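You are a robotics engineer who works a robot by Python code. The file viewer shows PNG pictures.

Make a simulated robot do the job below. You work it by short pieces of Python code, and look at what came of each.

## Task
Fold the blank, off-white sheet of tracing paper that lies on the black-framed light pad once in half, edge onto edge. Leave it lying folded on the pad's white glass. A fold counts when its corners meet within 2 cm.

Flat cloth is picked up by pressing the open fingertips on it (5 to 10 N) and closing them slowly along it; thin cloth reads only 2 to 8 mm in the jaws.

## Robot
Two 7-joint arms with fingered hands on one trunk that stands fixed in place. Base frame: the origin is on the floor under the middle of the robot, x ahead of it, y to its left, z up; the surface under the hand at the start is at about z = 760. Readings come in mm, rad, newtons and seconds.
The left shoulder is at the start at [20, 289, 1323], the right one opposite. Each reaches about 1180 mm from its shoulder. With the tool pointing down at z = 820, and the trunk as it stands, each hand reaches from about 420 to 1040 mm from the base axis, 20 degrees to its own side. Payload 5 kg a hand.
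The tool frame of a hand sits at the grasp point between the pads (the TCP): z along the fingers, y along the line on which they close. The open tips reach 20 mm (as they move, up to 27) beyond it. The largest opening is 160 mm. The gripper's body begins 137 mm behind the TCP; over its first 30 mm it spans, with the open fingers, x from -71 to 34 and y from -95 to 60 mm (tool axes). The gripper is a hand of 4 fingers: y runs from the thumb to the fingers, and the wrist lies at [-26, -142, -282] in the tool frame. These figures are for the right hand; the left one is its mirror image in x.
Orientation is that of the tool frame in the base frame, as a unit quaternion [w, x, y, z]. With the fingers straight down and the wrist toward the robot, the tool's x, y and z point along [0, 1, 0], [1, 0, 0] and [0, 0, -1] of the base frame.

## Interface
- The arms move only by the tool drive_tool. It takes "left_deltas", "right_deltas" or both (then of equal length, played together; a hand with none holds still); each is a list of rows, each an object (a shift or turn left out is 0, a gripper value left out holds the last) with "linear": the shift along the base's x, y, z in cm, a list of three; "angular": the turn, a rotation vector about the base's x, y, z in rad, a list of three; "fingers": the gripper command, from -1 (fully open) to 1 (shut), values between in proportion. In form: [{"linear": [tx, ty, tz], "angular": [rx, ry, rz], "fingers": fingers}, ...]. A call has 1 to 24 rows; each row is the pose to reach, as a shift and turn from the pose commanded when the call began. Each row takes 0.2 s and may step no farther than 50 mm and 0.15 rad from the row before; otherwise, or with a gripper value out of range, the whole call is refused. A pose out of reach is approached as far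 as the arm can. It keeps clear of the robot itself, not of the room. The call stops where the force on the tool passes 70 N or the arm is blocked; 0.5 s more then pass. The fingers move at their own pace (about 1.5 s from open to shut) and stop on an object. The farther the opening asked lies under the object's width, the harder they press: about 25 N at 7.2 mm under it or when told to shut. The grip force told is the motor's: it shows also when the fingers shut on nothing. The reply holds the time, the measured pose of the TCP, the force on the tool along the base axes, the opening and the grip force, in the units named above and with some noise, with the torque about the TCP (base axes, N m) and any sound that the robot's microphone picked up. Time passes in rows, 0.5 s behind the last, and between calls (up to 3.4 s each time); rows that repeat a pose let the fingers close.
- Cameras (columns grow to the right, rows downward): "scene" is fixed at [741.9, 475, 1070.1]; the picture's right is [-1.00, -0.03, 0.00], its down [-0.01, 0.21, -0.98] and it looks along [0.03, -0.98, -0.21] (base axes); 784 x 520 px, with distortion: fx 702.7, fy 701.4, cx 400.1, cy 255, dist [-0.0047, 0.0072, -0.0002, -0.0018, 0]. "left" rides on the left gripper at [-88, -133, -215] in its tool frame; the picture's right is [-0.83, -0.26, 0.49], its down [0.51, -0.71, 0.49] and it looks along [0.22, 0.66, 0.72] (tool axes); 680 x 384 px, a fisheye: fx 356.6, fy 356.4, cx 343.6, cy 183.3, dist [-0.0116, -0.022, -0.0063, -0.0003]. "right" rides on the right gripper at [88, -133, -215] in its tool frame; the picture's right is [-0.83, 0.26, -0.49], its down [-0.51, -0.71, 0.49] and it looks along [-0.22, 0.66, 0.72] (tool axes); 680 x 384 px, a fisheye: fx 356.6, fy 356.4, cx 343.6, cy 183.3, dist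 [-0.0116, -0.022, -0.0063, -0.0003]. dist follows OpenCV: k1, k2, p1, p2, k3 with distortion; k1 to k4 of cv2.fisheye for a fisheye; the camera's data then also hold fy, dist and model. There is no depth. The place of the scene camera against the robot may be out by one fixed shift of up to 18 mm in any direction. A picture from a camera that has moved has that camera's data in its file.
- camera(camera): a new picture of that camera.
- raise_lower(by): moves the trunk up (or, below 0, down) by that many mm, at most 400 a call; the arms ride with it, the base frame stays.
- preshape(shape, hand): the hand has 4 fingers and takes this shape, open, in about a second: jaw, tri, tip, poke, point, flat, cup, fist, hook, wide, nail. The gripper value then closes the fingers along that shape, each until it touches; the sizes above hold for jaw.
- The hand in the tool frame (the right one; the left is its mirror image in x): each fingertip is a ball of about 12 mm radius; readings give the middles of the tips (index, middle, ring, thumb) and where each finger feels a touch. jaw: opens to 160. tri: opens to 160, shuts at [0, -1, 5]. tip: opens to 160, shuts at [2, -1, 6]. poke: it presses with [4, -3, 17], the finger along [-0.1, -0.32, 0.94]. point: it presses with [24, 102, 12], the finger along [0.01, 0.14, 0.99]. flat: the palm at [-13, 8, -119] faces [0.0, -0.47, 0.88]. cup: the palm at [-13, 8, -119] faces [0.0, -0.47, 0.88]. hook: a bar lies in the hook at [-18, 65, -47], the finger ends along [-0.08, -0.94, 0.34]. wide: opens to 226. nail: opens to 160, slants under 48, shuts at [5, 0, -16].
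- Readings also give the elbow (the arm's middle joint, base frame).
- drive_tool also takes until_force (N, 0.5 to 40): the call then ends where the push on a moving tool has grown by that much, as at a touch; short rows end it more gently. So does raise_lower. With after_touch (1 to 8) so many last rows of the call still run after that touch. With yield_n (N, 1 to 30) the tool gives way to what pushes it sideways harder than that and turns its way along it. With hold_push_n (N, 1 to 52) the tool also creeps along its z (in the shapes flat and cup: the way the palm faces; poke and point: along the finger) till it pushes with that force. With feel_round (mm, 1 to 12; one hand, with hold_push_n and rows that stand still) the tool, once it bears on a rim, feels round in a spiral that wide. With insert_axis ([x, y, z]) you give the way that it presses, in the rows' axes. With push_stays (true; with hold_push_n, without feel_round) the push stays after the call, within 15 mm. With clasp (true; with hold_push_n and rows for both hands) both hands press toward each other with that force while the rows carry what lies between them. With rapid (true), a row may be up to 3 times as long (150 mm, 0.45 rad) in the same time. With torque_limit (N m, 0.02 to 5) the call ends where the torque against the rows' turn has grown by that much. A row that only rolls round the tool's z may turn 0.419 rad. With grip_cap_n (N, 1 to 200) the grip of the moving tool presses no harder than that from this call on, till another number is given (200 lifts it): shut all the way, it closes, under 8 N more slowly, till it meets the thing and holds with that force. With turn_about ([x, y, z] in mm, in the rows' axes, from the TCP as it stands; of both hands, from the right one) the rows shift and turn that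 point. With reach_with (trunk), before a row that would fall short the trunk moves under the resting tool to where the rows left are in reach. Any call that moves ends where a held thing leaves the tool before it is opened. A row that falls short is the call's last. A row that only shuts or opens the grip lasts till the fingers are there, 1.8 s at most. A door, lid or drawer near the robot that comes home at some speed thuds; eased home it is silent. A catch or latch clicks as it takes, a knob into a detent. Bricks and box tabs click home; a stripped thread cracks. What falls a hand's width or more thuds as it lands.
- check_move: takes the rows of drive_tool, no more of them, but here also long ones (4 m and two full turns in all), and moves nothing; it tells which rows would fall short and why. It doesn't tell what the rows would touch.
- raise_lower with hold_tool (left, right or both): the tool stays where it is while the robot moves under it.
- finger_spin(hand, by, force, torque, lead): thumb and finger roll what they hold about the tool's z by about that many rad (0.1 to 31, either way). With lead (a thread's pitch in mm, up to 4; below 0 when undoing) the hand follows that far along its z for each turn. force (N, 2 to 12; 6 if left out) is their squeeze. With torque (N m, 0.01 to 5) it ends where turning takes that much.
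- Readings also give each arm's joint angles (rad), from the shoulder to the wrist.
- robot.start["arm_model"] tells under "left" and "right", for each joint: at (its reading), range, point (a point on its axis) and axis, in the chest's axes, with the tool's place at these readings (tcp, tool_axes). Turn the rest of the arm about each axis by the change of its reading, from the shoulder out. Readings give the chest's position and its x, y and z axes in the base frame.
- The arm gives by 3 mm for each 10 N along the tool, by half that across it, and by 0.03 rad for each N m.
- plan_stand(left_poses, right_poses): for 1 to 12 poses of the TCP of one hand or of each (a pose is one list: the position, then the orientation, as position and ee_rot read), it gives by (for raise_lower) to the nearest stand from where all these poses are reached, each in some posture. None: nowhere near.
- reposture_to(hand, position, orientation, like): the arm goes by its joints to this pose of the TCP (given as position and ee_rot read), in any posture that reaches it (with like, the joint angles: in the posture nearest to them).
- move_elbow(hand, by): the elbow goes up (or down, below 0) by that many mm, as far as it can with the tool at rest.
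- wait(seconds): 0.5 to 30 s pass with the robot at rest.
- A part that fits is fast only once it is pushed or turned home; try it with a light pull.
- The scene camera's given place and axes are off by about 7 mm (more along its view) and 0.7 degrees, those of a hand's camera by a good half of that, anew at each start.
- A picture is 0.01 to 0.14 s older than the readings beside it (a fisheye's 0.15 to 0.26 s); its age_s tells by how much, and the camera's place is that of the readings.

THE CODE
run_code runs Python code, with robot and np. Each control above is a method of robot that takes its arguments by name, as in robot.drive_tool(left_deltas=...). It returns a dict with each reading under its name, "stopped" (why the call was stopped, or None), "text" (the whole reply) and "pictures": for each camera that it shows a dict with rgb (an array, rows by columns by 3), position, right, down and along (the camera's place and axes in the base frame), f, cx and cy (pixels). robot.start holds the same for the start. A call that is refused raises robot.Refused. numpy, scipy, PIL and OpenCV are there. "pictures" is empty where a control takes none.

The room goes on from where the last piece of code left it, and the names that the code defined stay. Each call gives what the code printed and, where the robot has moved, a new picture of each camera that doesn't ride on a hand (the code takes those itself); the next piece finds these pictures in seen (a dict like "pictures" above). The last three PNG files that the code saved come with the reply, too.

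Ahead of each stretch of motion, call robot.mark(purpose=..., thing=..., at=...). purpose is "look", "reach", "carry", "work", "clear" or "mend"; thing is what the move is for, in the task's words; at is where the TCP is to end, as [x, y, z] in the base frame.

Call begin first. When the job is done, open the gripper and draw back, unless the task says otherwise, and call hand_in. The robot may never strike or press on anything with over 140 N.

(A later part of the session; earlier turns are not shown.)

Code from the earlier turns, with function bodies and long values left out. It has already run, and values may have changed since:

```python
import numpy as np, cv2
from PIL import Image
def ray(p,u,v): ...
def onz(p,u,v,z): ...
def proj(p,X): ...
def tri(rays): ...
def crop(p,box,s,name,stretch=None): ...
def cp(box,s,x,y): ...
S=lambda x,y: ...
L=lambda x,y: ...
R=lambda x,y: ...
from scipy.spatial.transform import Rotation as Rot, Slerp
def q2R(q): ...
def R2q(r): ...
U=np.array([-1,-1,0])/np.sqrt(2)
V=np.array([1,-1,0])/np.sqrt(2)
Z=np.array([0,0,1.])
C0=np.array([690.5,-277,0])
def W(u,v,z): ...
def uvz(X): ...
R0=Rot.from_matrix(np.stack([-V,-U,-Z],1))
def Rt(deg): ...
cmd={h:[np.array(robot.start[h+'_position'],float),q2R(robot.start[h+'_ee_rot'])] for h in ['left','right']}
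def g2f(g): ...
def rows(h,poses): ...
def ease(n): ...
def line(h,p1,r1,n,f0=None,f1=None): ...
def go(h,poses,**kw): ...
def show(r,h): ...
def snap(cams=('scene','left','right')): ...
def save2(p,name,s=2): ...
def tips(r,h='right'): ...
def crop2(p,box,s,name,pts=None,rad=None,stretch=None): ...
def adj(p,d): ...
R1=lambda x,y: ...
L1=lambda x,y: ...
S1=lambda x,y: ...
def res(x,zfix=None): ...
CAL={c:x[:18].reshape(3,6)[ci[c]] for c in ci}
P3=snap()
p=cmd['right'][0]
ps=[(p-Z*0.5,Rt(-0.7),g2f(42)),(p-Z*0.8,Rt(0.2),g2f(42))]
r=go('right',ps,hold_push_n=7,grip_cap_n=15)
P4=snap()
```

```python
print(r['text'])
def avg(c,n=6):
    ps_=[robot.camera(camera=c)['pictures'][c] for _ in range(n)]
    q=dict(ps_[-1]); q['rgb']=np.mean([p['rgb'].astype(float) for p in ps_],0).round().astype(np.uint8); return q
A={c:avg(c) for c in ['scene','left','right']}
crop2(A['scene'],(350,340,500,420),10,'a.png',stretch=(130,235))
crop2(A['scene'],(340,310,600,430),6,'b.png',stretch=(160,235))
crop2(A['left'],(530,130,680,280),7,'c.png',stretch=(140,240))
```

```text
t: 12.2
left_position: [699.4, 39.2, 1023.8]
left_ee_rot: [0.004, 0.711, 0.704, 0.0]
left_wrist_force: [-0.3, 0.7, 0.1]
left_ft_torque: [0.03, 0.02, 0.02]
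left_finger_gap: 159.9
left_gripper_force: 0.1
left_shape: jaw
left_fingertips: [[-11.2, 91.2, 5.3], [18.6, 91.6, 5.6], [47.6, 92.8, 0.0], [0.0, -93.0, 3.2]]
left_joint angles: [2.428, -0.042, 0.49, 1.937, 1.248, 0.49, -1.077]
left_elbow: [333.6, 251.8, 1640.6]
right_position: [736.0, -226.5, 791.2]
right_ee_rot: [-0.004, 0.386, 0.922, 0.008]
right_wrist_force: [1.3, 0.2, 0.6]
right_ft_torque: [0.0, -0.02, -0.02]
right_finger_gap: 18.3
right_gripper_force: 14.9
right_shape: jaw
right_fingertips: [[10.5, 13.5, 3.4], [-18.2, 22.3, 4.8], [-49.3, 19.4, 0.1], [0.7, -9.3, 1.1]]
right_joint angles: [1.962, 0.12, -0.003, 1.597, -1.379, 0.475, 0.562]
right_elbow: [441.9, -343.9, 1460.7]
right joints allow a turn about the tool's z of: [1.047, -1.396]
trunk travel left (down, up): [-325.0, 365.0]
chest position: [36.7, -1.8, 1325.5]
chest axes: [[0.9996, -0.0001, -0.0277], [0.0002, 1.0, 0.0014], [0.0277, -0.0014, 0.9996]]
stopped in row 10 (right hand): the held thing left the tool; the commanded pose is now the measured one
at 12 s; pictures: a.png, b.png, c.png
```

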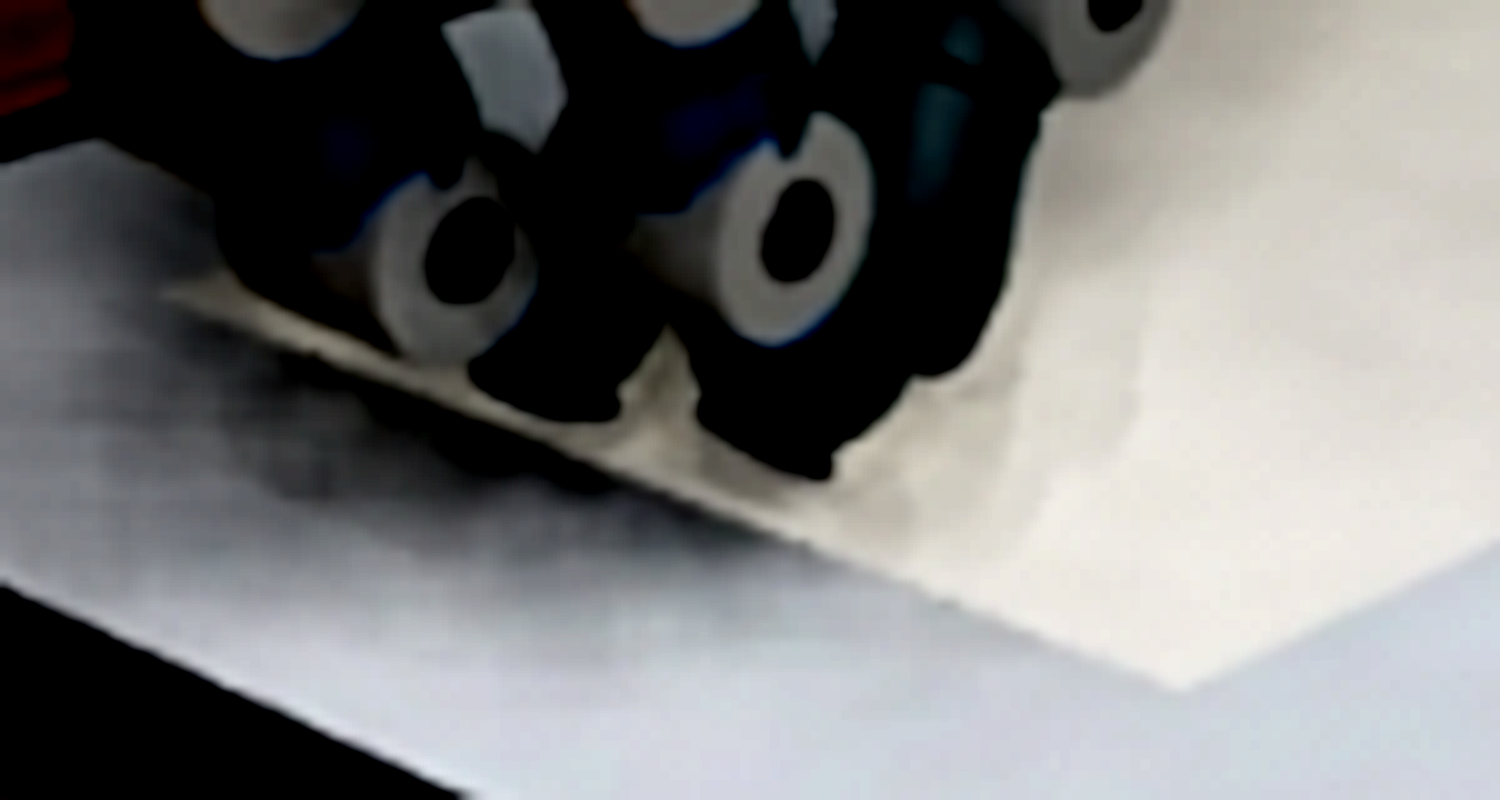

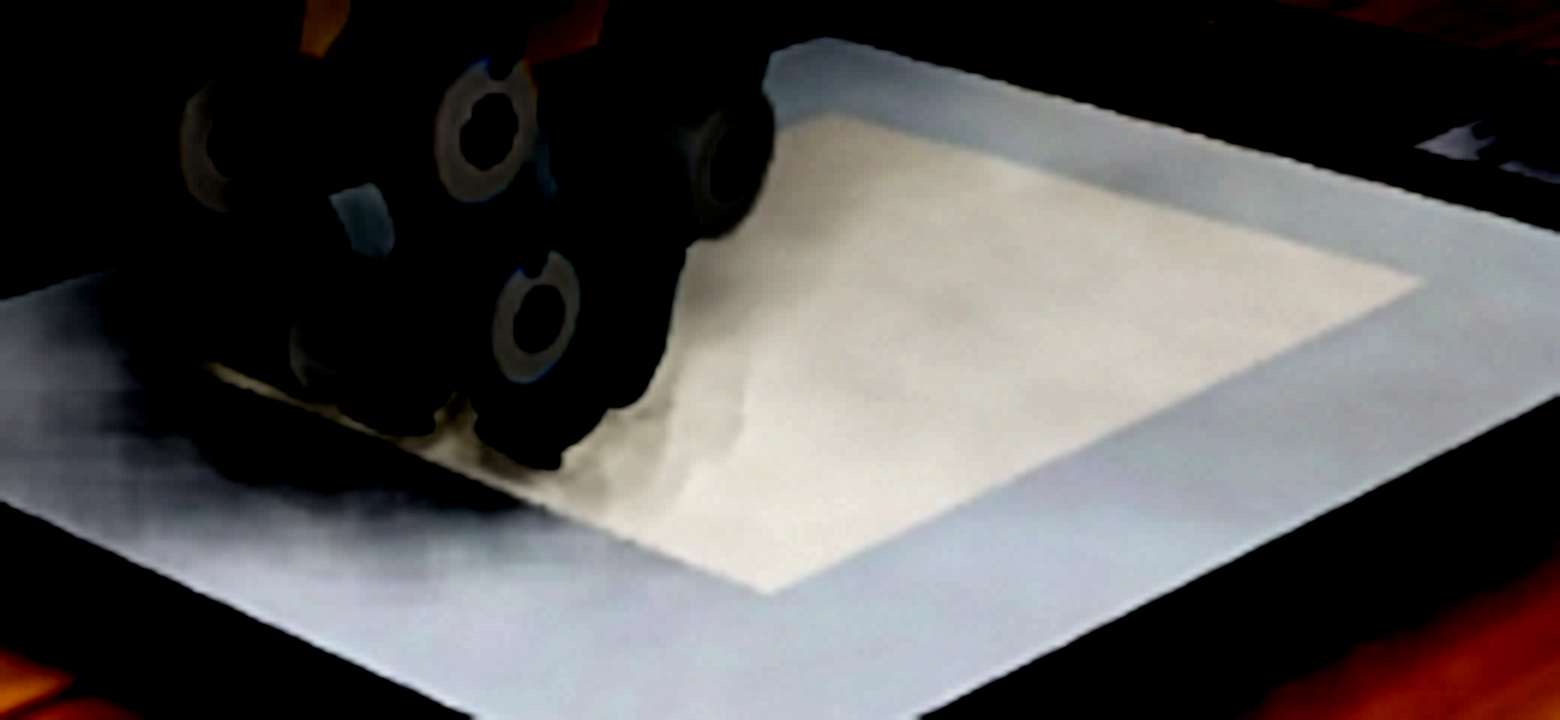

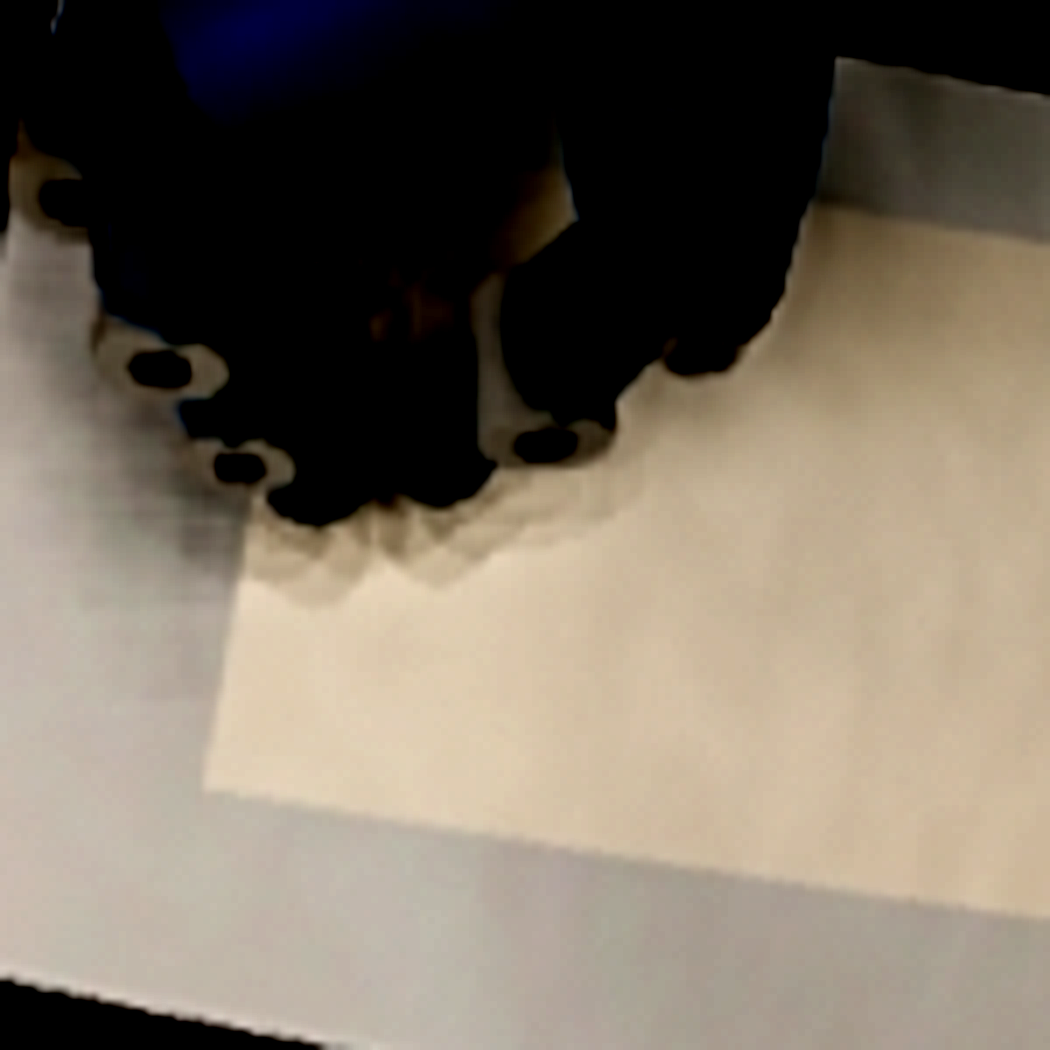

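```python
ZG=772.6
def meas(p,c,uv,z=ZG): return onz(adj(p,CAL[c]),*uv,z)
cs={'FL':meas(A['scene'],'scene',cp((350,340),10,158,293)),'NL':meas(A['scene'],'scene',cp((350,340),10,1182,694)),
'NR':meas(A['scene'],'scene',cp((340,310),6,1428,282)),'FR':meas(A['scene'],'scene',cp((340,310),6,828,111))}
for k,X in cs.items(): print(k,uvz(X))
print('NL left',uvz(meas(A['left'],'left',cp((530,130),7,203,790))),'near edge',uvz(meas(A['left'],'left',cp((530,130),7,1040,919))),'far edge',uvz(meas(A['left'],'left',cp((530,130),7,1040,241))))
print('NL right',uvz(meas(P4['right'],'right',R1(428,307))),uvz(meas(P4['right'],'right',R1(95,1050))),uvz(meas(P4['right'],'right',R1(940,1040))))
print('gNL right',uvz(meas(P4['right'],'right',R1(373,3))),'left',uvz(meas(P4['left'],'left',L1(32,932))))
```

```text
FL [-95.1  71.9 772.6]
NL [-93.6 -77.  772.6]
NR [105.9 -73.9 772.6]
FR [104.6  76.4 772.6]
NL left [-94.2 -77.3 772.6] near edge [ 98.5 -74.8 772.6] far edge [ 95.8  74.6 772.6]
NL right [-92.7 -78.  772.6] [ 63.7 -76.1 772.6] [  6.3  69.8 772.6]
gNL right [-158.5 -122.1  772.6] left [-160.3 -122.3  772.6]
at 12 s; pictures: none, as the robot has not moved
```

```python
robot.mark(purpose='mend',thing='sheet of tracing paper',at=[float(x) for x in W(4.5,-0.6,794)])
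yaw=Rot.from_rotvec(Z*np.radians(0.9))
print('yawed U', uvz(C0+yaw.apply(U)*100))
U2=yaw.apply(U); V2=yaw.apply(V)
def Ry(deg): return yaw*Rt(deg)
ps=[(W(-67,-3.5,800),R0,None),(W(-60,-3,809),R0,g2f(26)),(W(-45,-2.5,814),Ry(0),g2f(38)),(W(-27,-2,815),Ry(0),g2f(50)),(W(-10,-1,812),Ry(0),g2f(60)),(W(1,-0.6,807),Ry(0),g2f(60)),(W(4.5,-0.6,802),Ry(0),g2f(60)),(W(4.5,-0.6,798),Ry(0),g2f(60))]
r=go('right',ps)
p=cmd['right'][0]
r=go('right',[(p-Z*d,Ry(0),None) for d in (2,3.5,4.5,5,5,5)],hold_push_n=8)
cmd['right'][1]=Ry(0)
print((q2R(r['right_ee_rot'])*Ry(0).inv()).as_rotvec()@V*57.3,(q2R(r['right_ee_rot'])*Ry(0).inv()).as_rotvec()@U*57.3)
```

```text
yawed U [100.    1.6   0. ]
t 15.2 stopped None uvz [  4.9  -2.3 797.9] F [0.1, -0.7, 0.5] T [0.01, 0.03, -0.03] gap 60.3 grip 0.1
 tips tool [[11.2, 41.6, 5.8], [-19.0, 42.6, 6.3], [-48.8, 43.0, 0.4], [-0.1, -43.1, 4.3]]
 tips uvz [[-36.6, -14.1, 792.3], [-38.0, 16.1, 791.7], [-38.7, 45.9, 797.5], [48.0, -1.7, 793.4]]
t 16.9 stopped None uvz [  4.4  -1.8 793. ] F [1.8, -0.8, 8.8] T [-0.18, 0.25, 0.0] gap 58.1 grip 0.0
 tips tool [[10.5, 42.0, 6.4], [-19.0, 42.6, 6.3], [-48.8, 43.0, 0.4], [0.5, -44.0, 4.6]]
 tips uvz [[-37.4, -13.2, 786.7], [-38.6, 16.3, 786.6], [-39.5, 46.2, 792.2], [48.4, -1.6, 788.4]]
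  | left_mean force: [0.02, -0.11, 0.08]
  | right_mean force: [-0.02, -0.29, 9.86]
  | right_touch: [[17.2, 43.8, 20.7], -, -, [6.3, -50.6, 21.6]]
0.032327579187887596 -0.5116871768087593
at 17 s; pictures: scene
```

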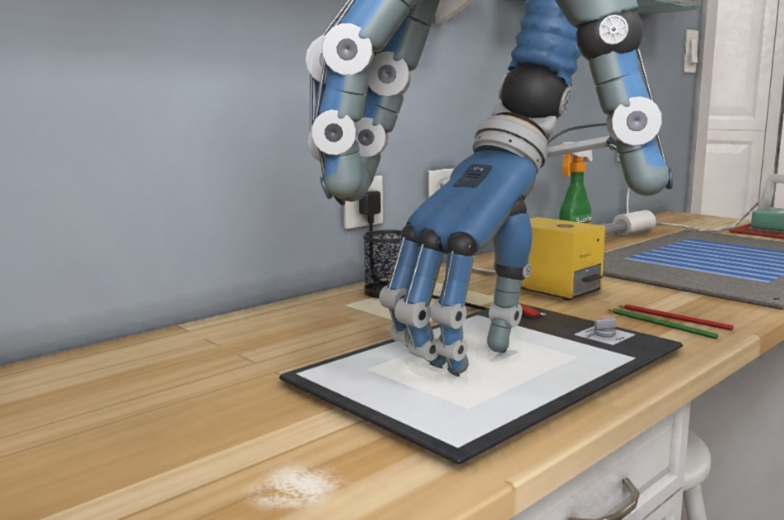

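```python
def look(tag=''):
    global A
    A={c:avg(c,3) for c in ['scene','left','right']}
    crop2(A['scene'],(340,270,620,430),5,'a.png')
    crop2(A['left'],(510,110,680,290),5,'b.png')
    crop2(A['right'],(130,100,470,384),3,'c.png')
look(); Image.open('a.png').save('d.png')
robot.mark(purpose='work',thing='sheet of tracing paper',at=[float(x) for x in W(4.5,-1.5,792)])
p=cmd['right'][0]
ps=[(p,Ry(-0.5),g2f(g)) for g in (60,58,56,54,52,50,48,46,44,44,44)]
r=go('right',ps,hold_push_n=8)
cmd['right'][1]=Ry(-0.5)
look()
```

```text
t 20.0 stopped stopped in row 11 (right hand): the held thing left the tool; the commanded pose is now the measured one uvz [  1.3  -3.4 792.8] F [0.0, 0.5, 2.5] T [0.01, 0.02, 0.03] gap 43.5 grip 0.0
 tips tool [[10.6, 35.4, 7.5], [-19.2, 34.5, 6.0], [-49.1, 35.1, 0.8], [0.0, -34.2, 3.6]]
 tips uvz [[-34.0, -14.7, 785.6], [-33.6, 15.1, 786.7], [-34.6, 45.1, 791.4], [35.5, -2.9, 789.0]]
  | left_mean force: [-0.08, -0.18, -0.08]
  | right_mean force: [1.05, 1.12, 7.1]
  | right_touch: [[17.3, 35.8, 21.7], -, -, [6.0, -39.2, 21.2]]
at 20 s; pictures: scene, a.png, b.png, c.png
```

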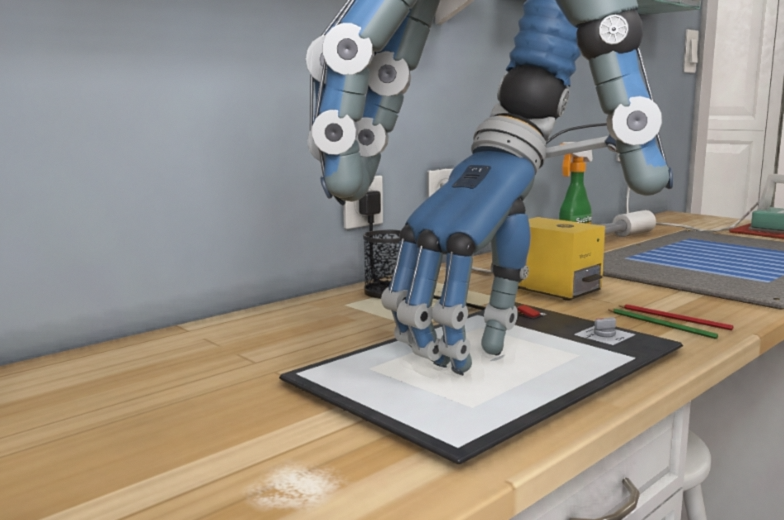

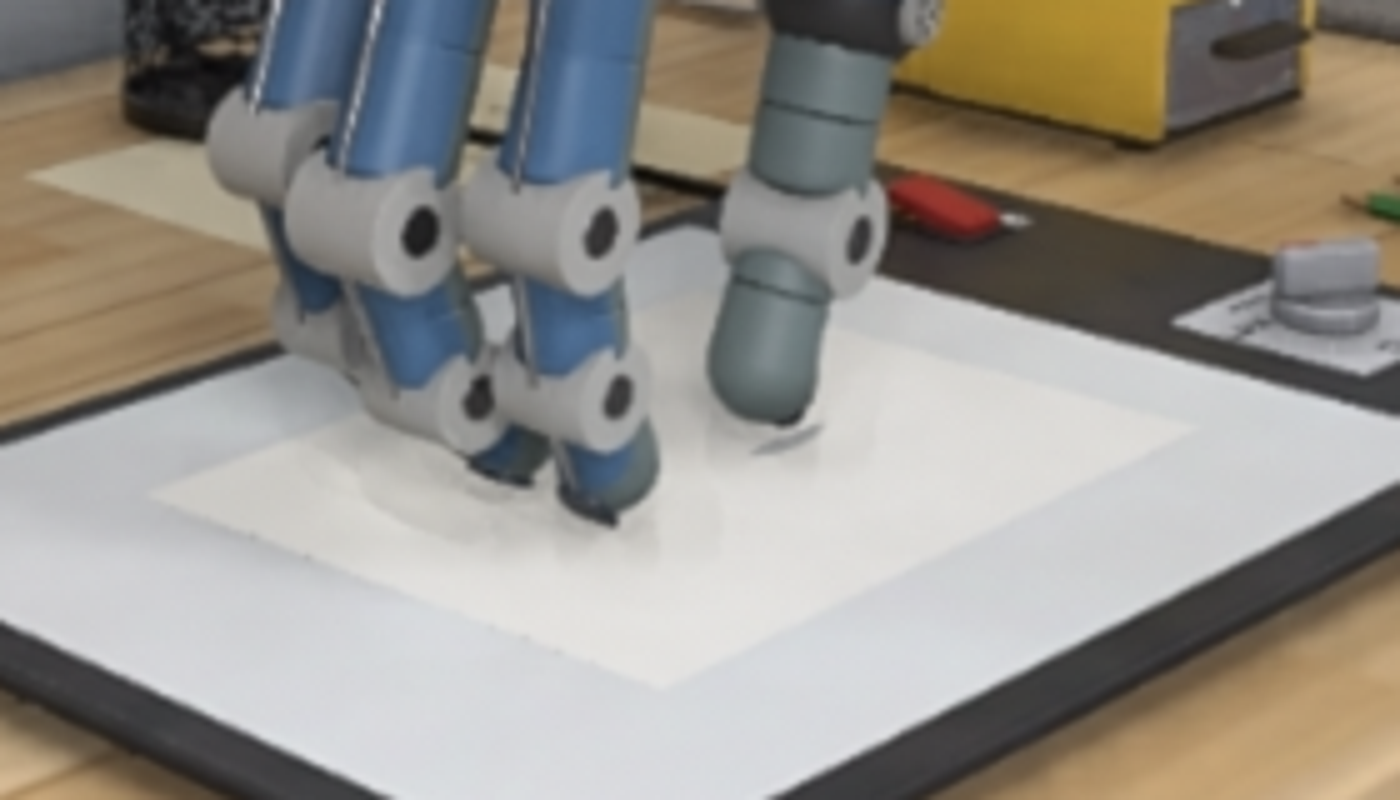

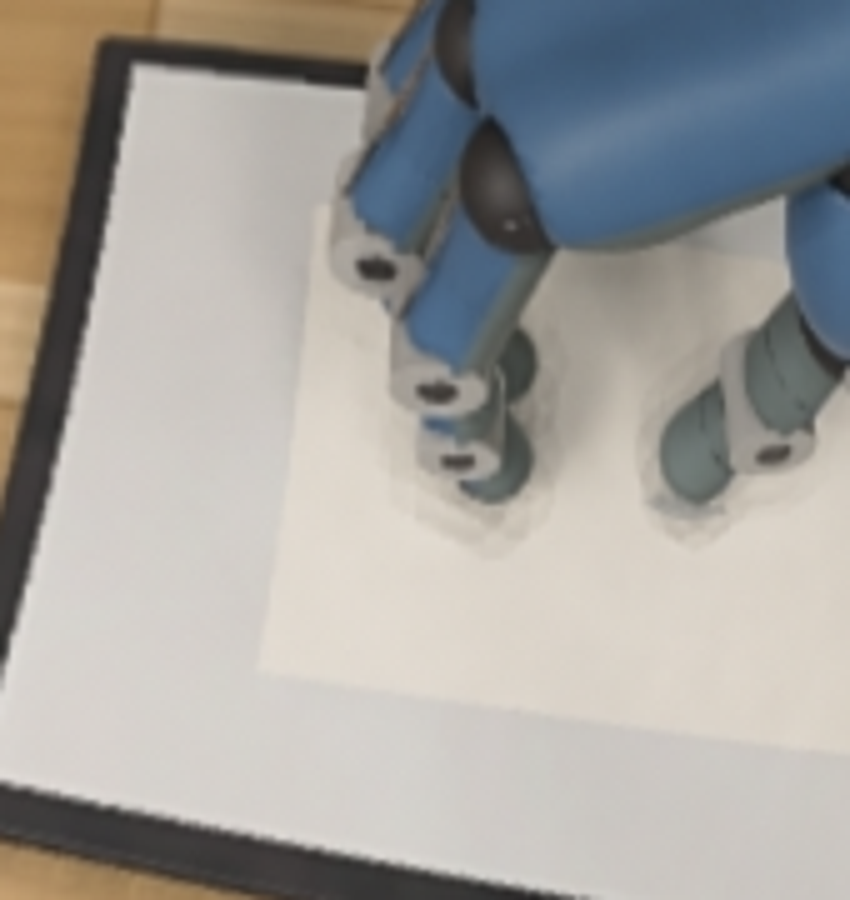

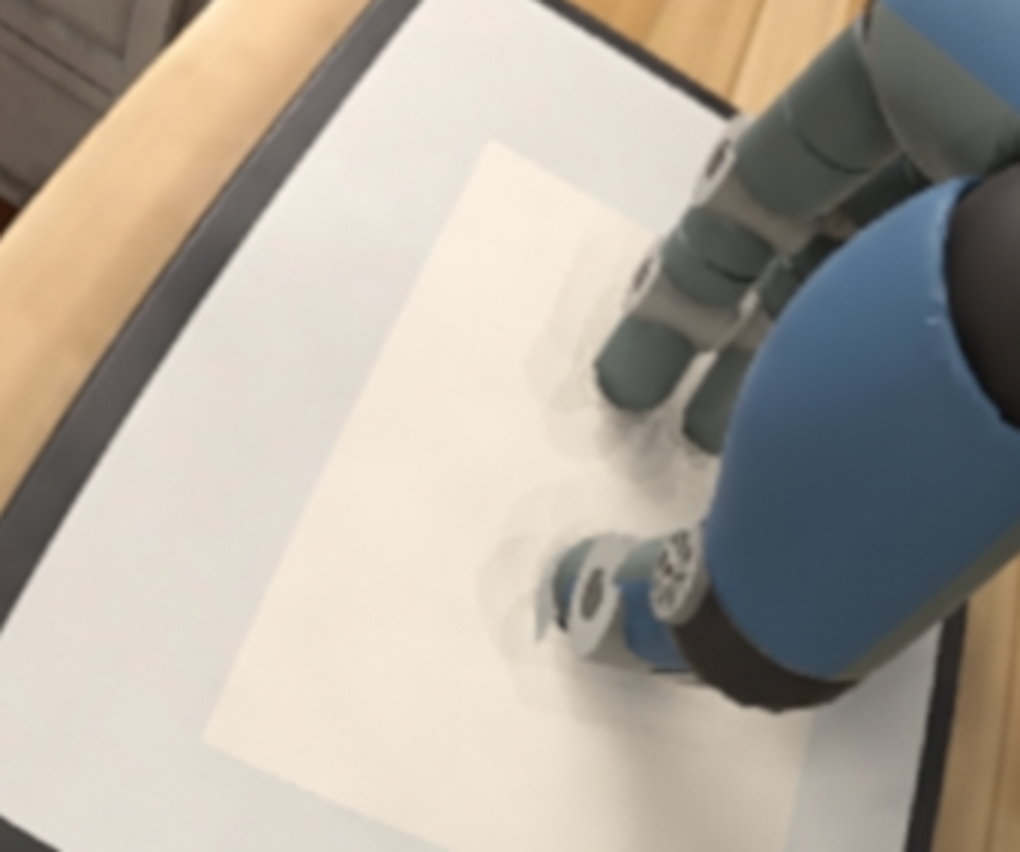

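```python
SA=lambda x,y:cp((340,270),5,x,y); LA=lambda x,y:cp((510,110),5,x,y); RA=lambda x,y:cp((130,100),3,x,y)
for k,xy in dict(FL=(147,494),NL=(661,690),NR=(1199,427),sl1=(752,455),sl2=(823,425),thumbnail=(795,424),indexnail=(615,525)).items(): print(k,uvz(meas(A['scene'],'scene',SA(*xy))))
for k,xy in dict(NL=(491,139),NR=(201,739),sl=(538,640)).items(): print('right',k,uvz(meas(A['right'],'right',RA(*xy))))
for k,xy in dict(NL=(258,671),FL=(314,205)).items(): print('left',k,uvz(meas(A['left'],'left',LA(*xy))))
B=avg('scene',10)
crop2(B,(420,310,540,390),12,'a.png',stretch=(100,235))
B2=avg('right',8)
crop2(B2,(270,190,400,340),7,'b.png',stretch=(60,235))
Image.open('d.png').crop((400,250,1000,600)).resize((1200,700),Image.BICUBIC).save('c.png')
```

```text
FL [-91.3  70.1 772.6]
NL [-88.4 -77.8 772.6]
NR [112.  -72.5 772.6]
sl1 [ 23.4 -10.  772.6]
sl2 [ 50.6  -9.4 772.6]
thumbnail [ 46.5  -4.4 772.6]
indexnail [-30.9 -15.7 772.6]
right NL [-87.5 -79.3 772.6]
right NR [108.3 -73.4 772.6]
right sl [ 49.3 -10.7 772.6]
left NL [-89.5 -79.2 772.6]
left FL [-93.9  69.2 772.6]
at 20 s; pictures: a.png, b.png, c.png
```

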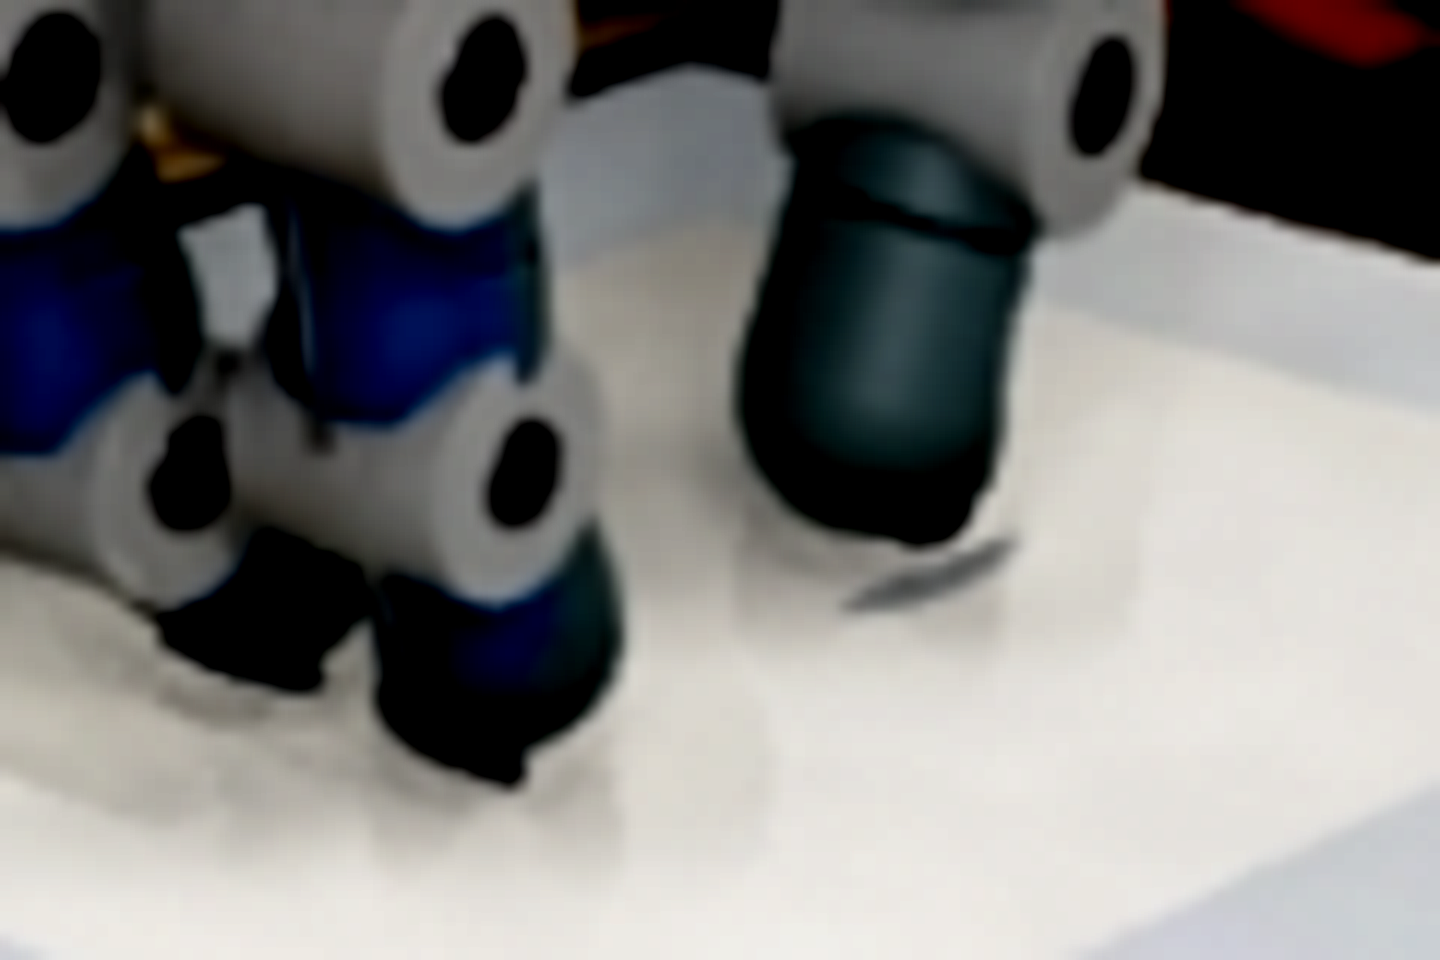

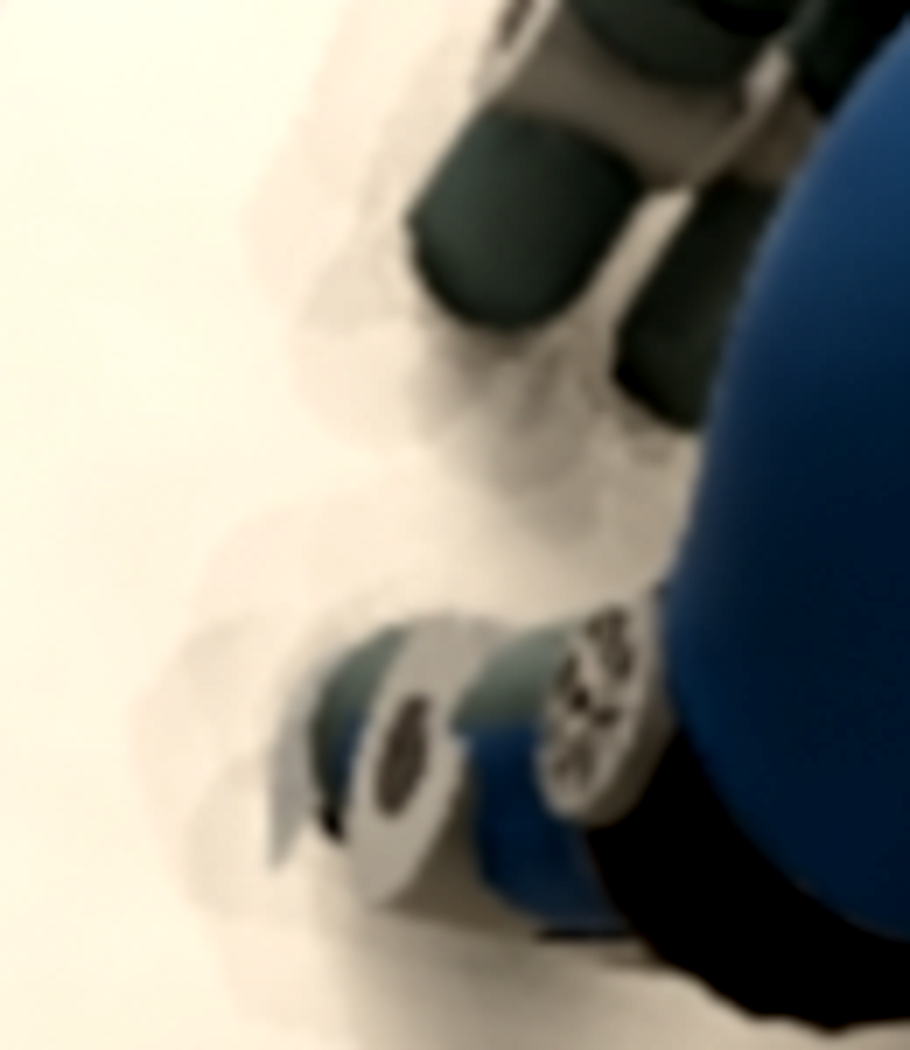

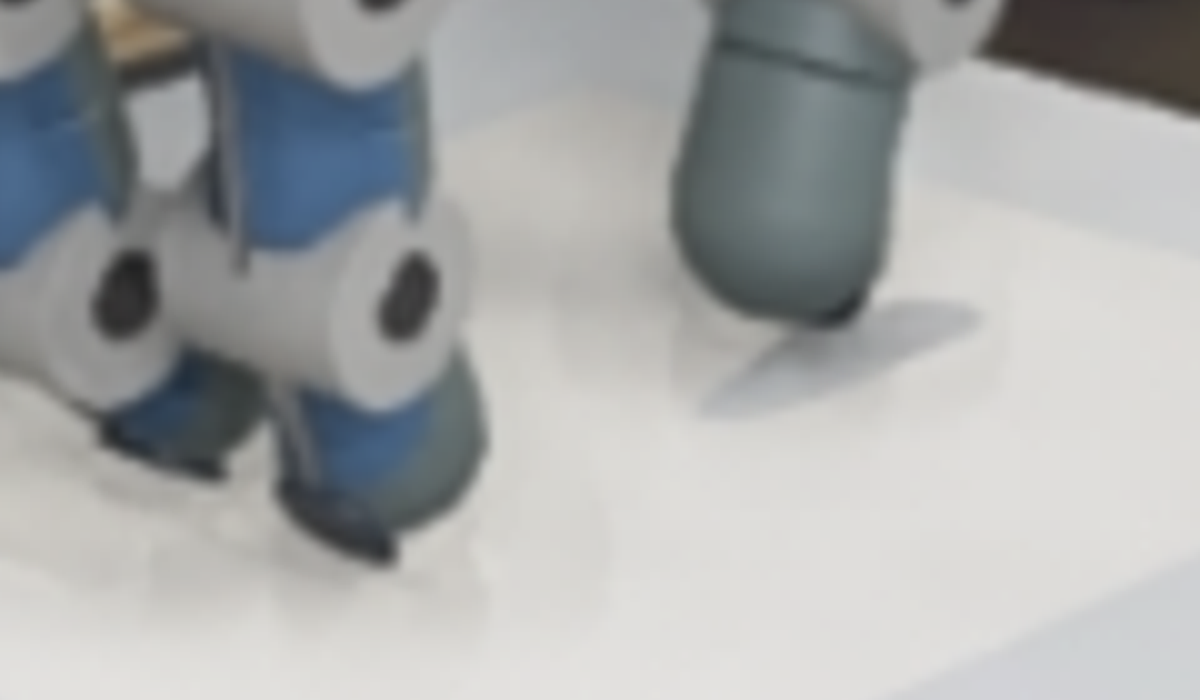

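```python
yaw=Rot.from_rotvec(Z*np.radians(1.6))
def Rh(tilt,roll=0): return yaw*Rot.from_rotvec(U*np.radians(roll))*Rt(tilt)
cmd['right']=[np.array(r['right_position']),q2R(r['right_ee_rot'])]
tg=W(8,-1.6,0)
robot.mark(purpose='mend',thing='sheet of tracing paper',at=[float(x) for x in tg+Z*793])
ps=[(W(2,-3,799),Rh(0,-.5),None),(W(4,-2.5,805),Rh(0,-1),g2f(55)),(W(6,-2,807),Rh(0,-1.5),g2f(75)),(tg+Z*807,Rh(0,-1.5),g2f(95)),(tg+Z*805,Rh(0,-1.5),g2f(110)),(tg+Z*802,Rh(0,-1.5),g2f(110)),(tg+Z*800,Rh(0,-1.5),g2f(110))]
r=go('right',ps)
p=cmd['right'][0]
r=go('right',[(p-Z*d,Rh(0,-1.5),None) for d in (2,3.5,5,6,6,6,6)],hold_push_n=10)
cmd['right'][1]=Rh(0,-1.5)
def ang(r):
    w=(q2R(r['right_ee_rot'])*Rh(0).inv()).as_rotvec()*57.3; t=np.array(r['right_ft_torque']); f=np.array(r.get('right_mean force',r['right_wrist_force']))
    print('tilt %.2f roll %.2f | torque V %.3f U %.3f | force U %.1f V %.1f Z %.1f'%(w@V,w@U,t@V,t@U,f@U,f@V,f[2]))
ang(r)
look()
```

```text
t 21.9 stopped None uvz [ 8.100e+00 -4.000e-01  7.986e+02] F [0.5, 1.2, -0.2] T [-0.04, -0.02, 0.01] gap 110.0 grip 0.0
 tips tool [[11.4, 66.8, 6.0], [-18.7, 66.5, 6.7], [-49.3, 67.2, 1.1], [-0.5, -68.7, 4.7]]
 tips uvz [[-58.4, -13.9, 792.8], [-58.9, 16.2, 791.4], [-60.5, 46.9, 796.3], [76.7, 2.0, 793.9]]
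t 23.7 stopped None uvz [ 8.400e+00 -1.000e-01  7.927e+02] F [-2.7, -2.1, 11.2] T [0.22, -0.46, 0.08] gap 107.4 grip 0.2
 tips tool [[11.4, 66.8, 6.0], [-18.9, 65.5, 5.8], [-49.3, 67.2, 1.1], [-0.3, -67.8, 4.7]]
 tips uvz [[-58.2, -13.1, 788.0], [-57.6, 17.2, 787.5], [-59.9, 47.7, 791.6], [76.1, 1.7, 787.0]]
  | left_mean force: [-0.12, -0.1, -0.21]
  | right_mean force: [-1.64, -0.99, 12.28]
  | right_touch: [-, [-27.0, 65.3, 21.4], -, -]
tilt 0.84 roll -1.24 | torque V 0.481 U 0.170 | force U 1.9 V -0.5 Z 12.3
at 24 s; pictures: scene, a.png, b.png, c.png
```

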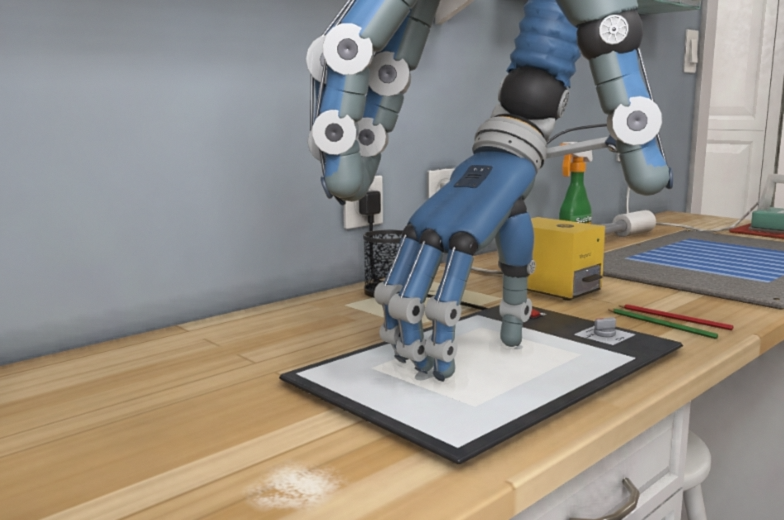

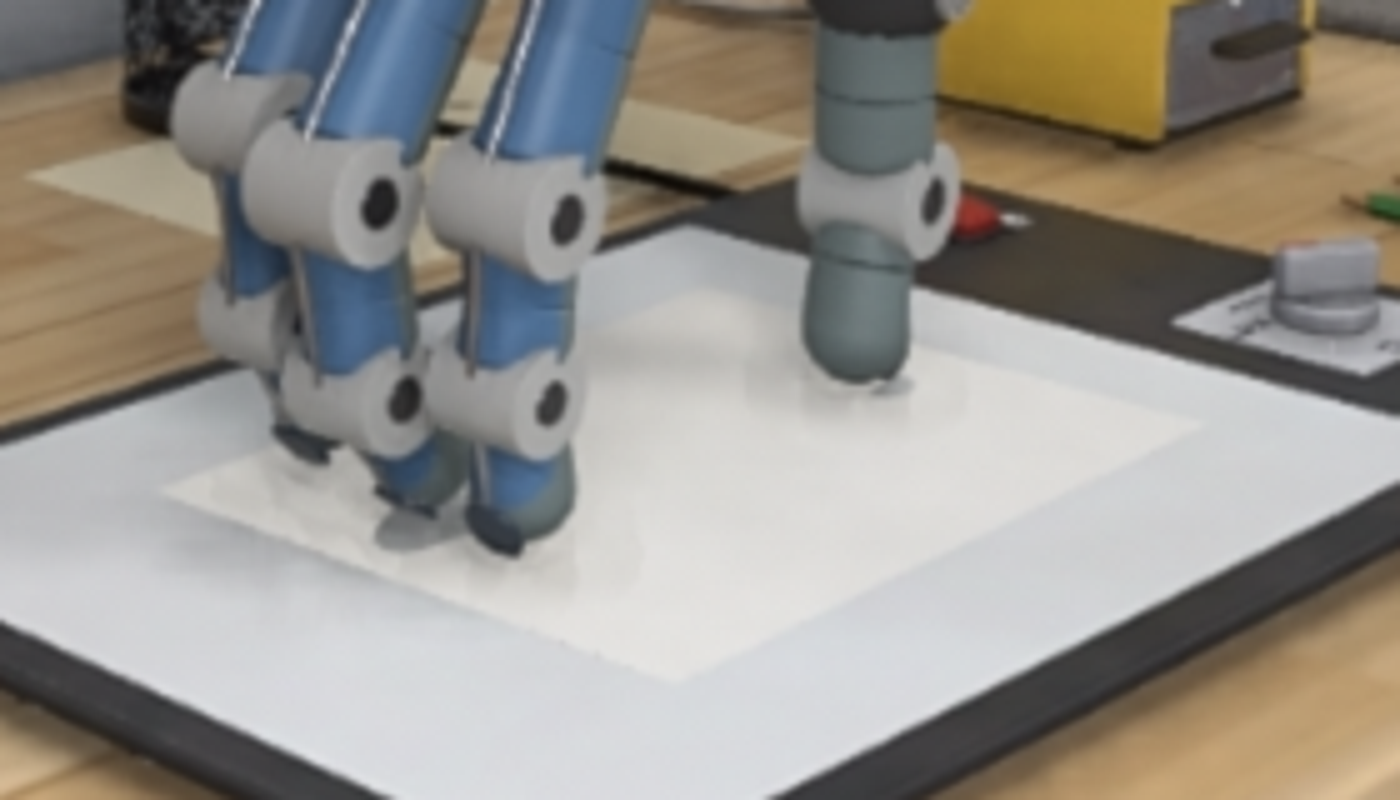

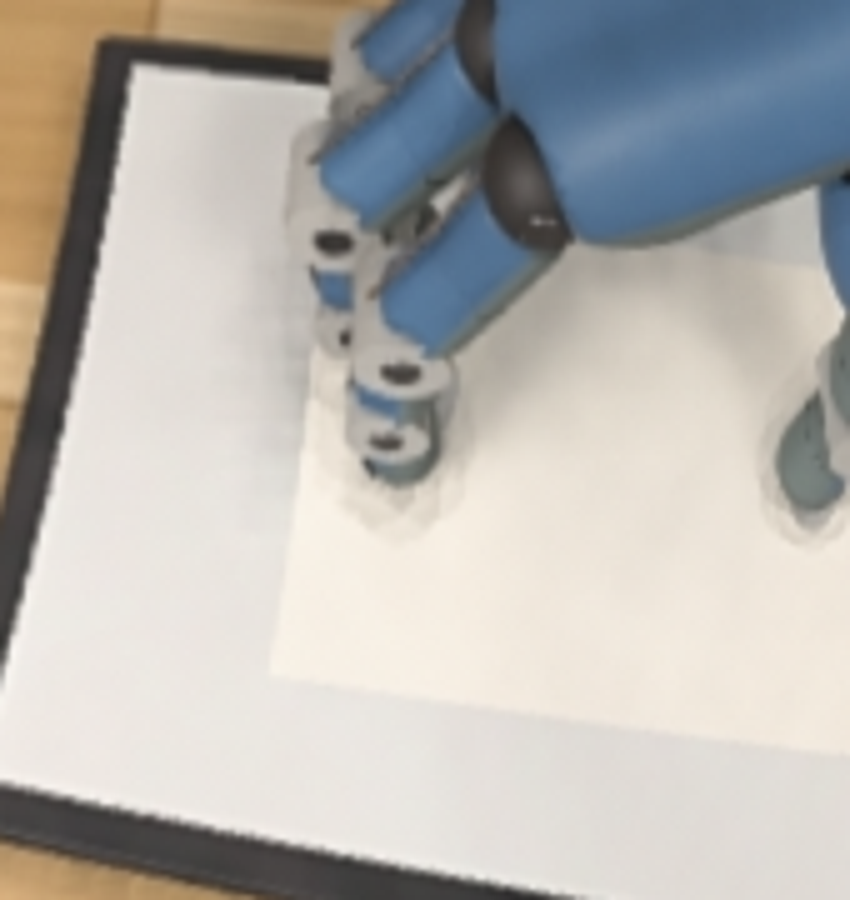

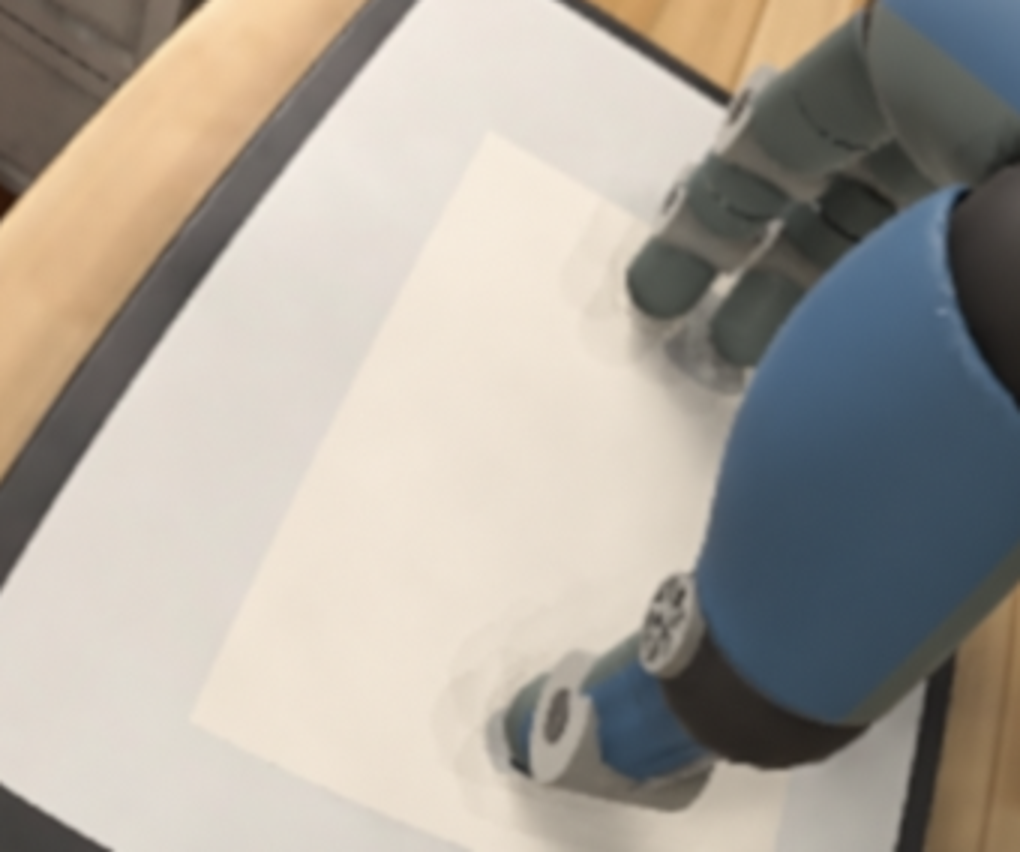

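```python
robot.mark(purpose='work',thing='sheet of tracing paper',at=[float(x) for x in tg+Z*792])
p=cmd['right'][0]
ps=[(p,Rh(1.1,-1.0),g2f(g)) for g in (110,110,110,106,102,98,94,94)]
r=go('right',ps,hold_push_n=10)
cmd['right'][1]=Rh(1.1,-1.0); ang(r)
look()
```

```text
t 26.1 stopped None uvz [9.100e+00 6.000e-01 7.925e+02] F [-1.7, -1.3, 9.7] T [-0.43, 0.44, -0.05] gap 94.5 grip 0.0
 tips tool [[9.9, 59.1, 5.6], [-18.9, 57.8, 5.7], [-49.1, 59.6, 1.0], [0.1, -62.6, 5.0]]
 tips uvz [[-49.8, -10.9, 787.7], [-49.3, 17.9, 787.2], [-51.8, 48.1, 791.4], [71.6, 2.0, 786.8]]
  | left_mean force: [0.02, 0.12, -0.04]
  | right_mean force: [-1.42, -1.47, 9.98]
  | right_touch: [-, -, -, [5.8, -70.5, 19.8]]
tilt 0.62 roll -0.89 | torque V -0.615 U -0.007 | force U 2.0 V 0.0 Z 10.0
at 26 s; pictures: scene, a.png, b.png, c.png
```

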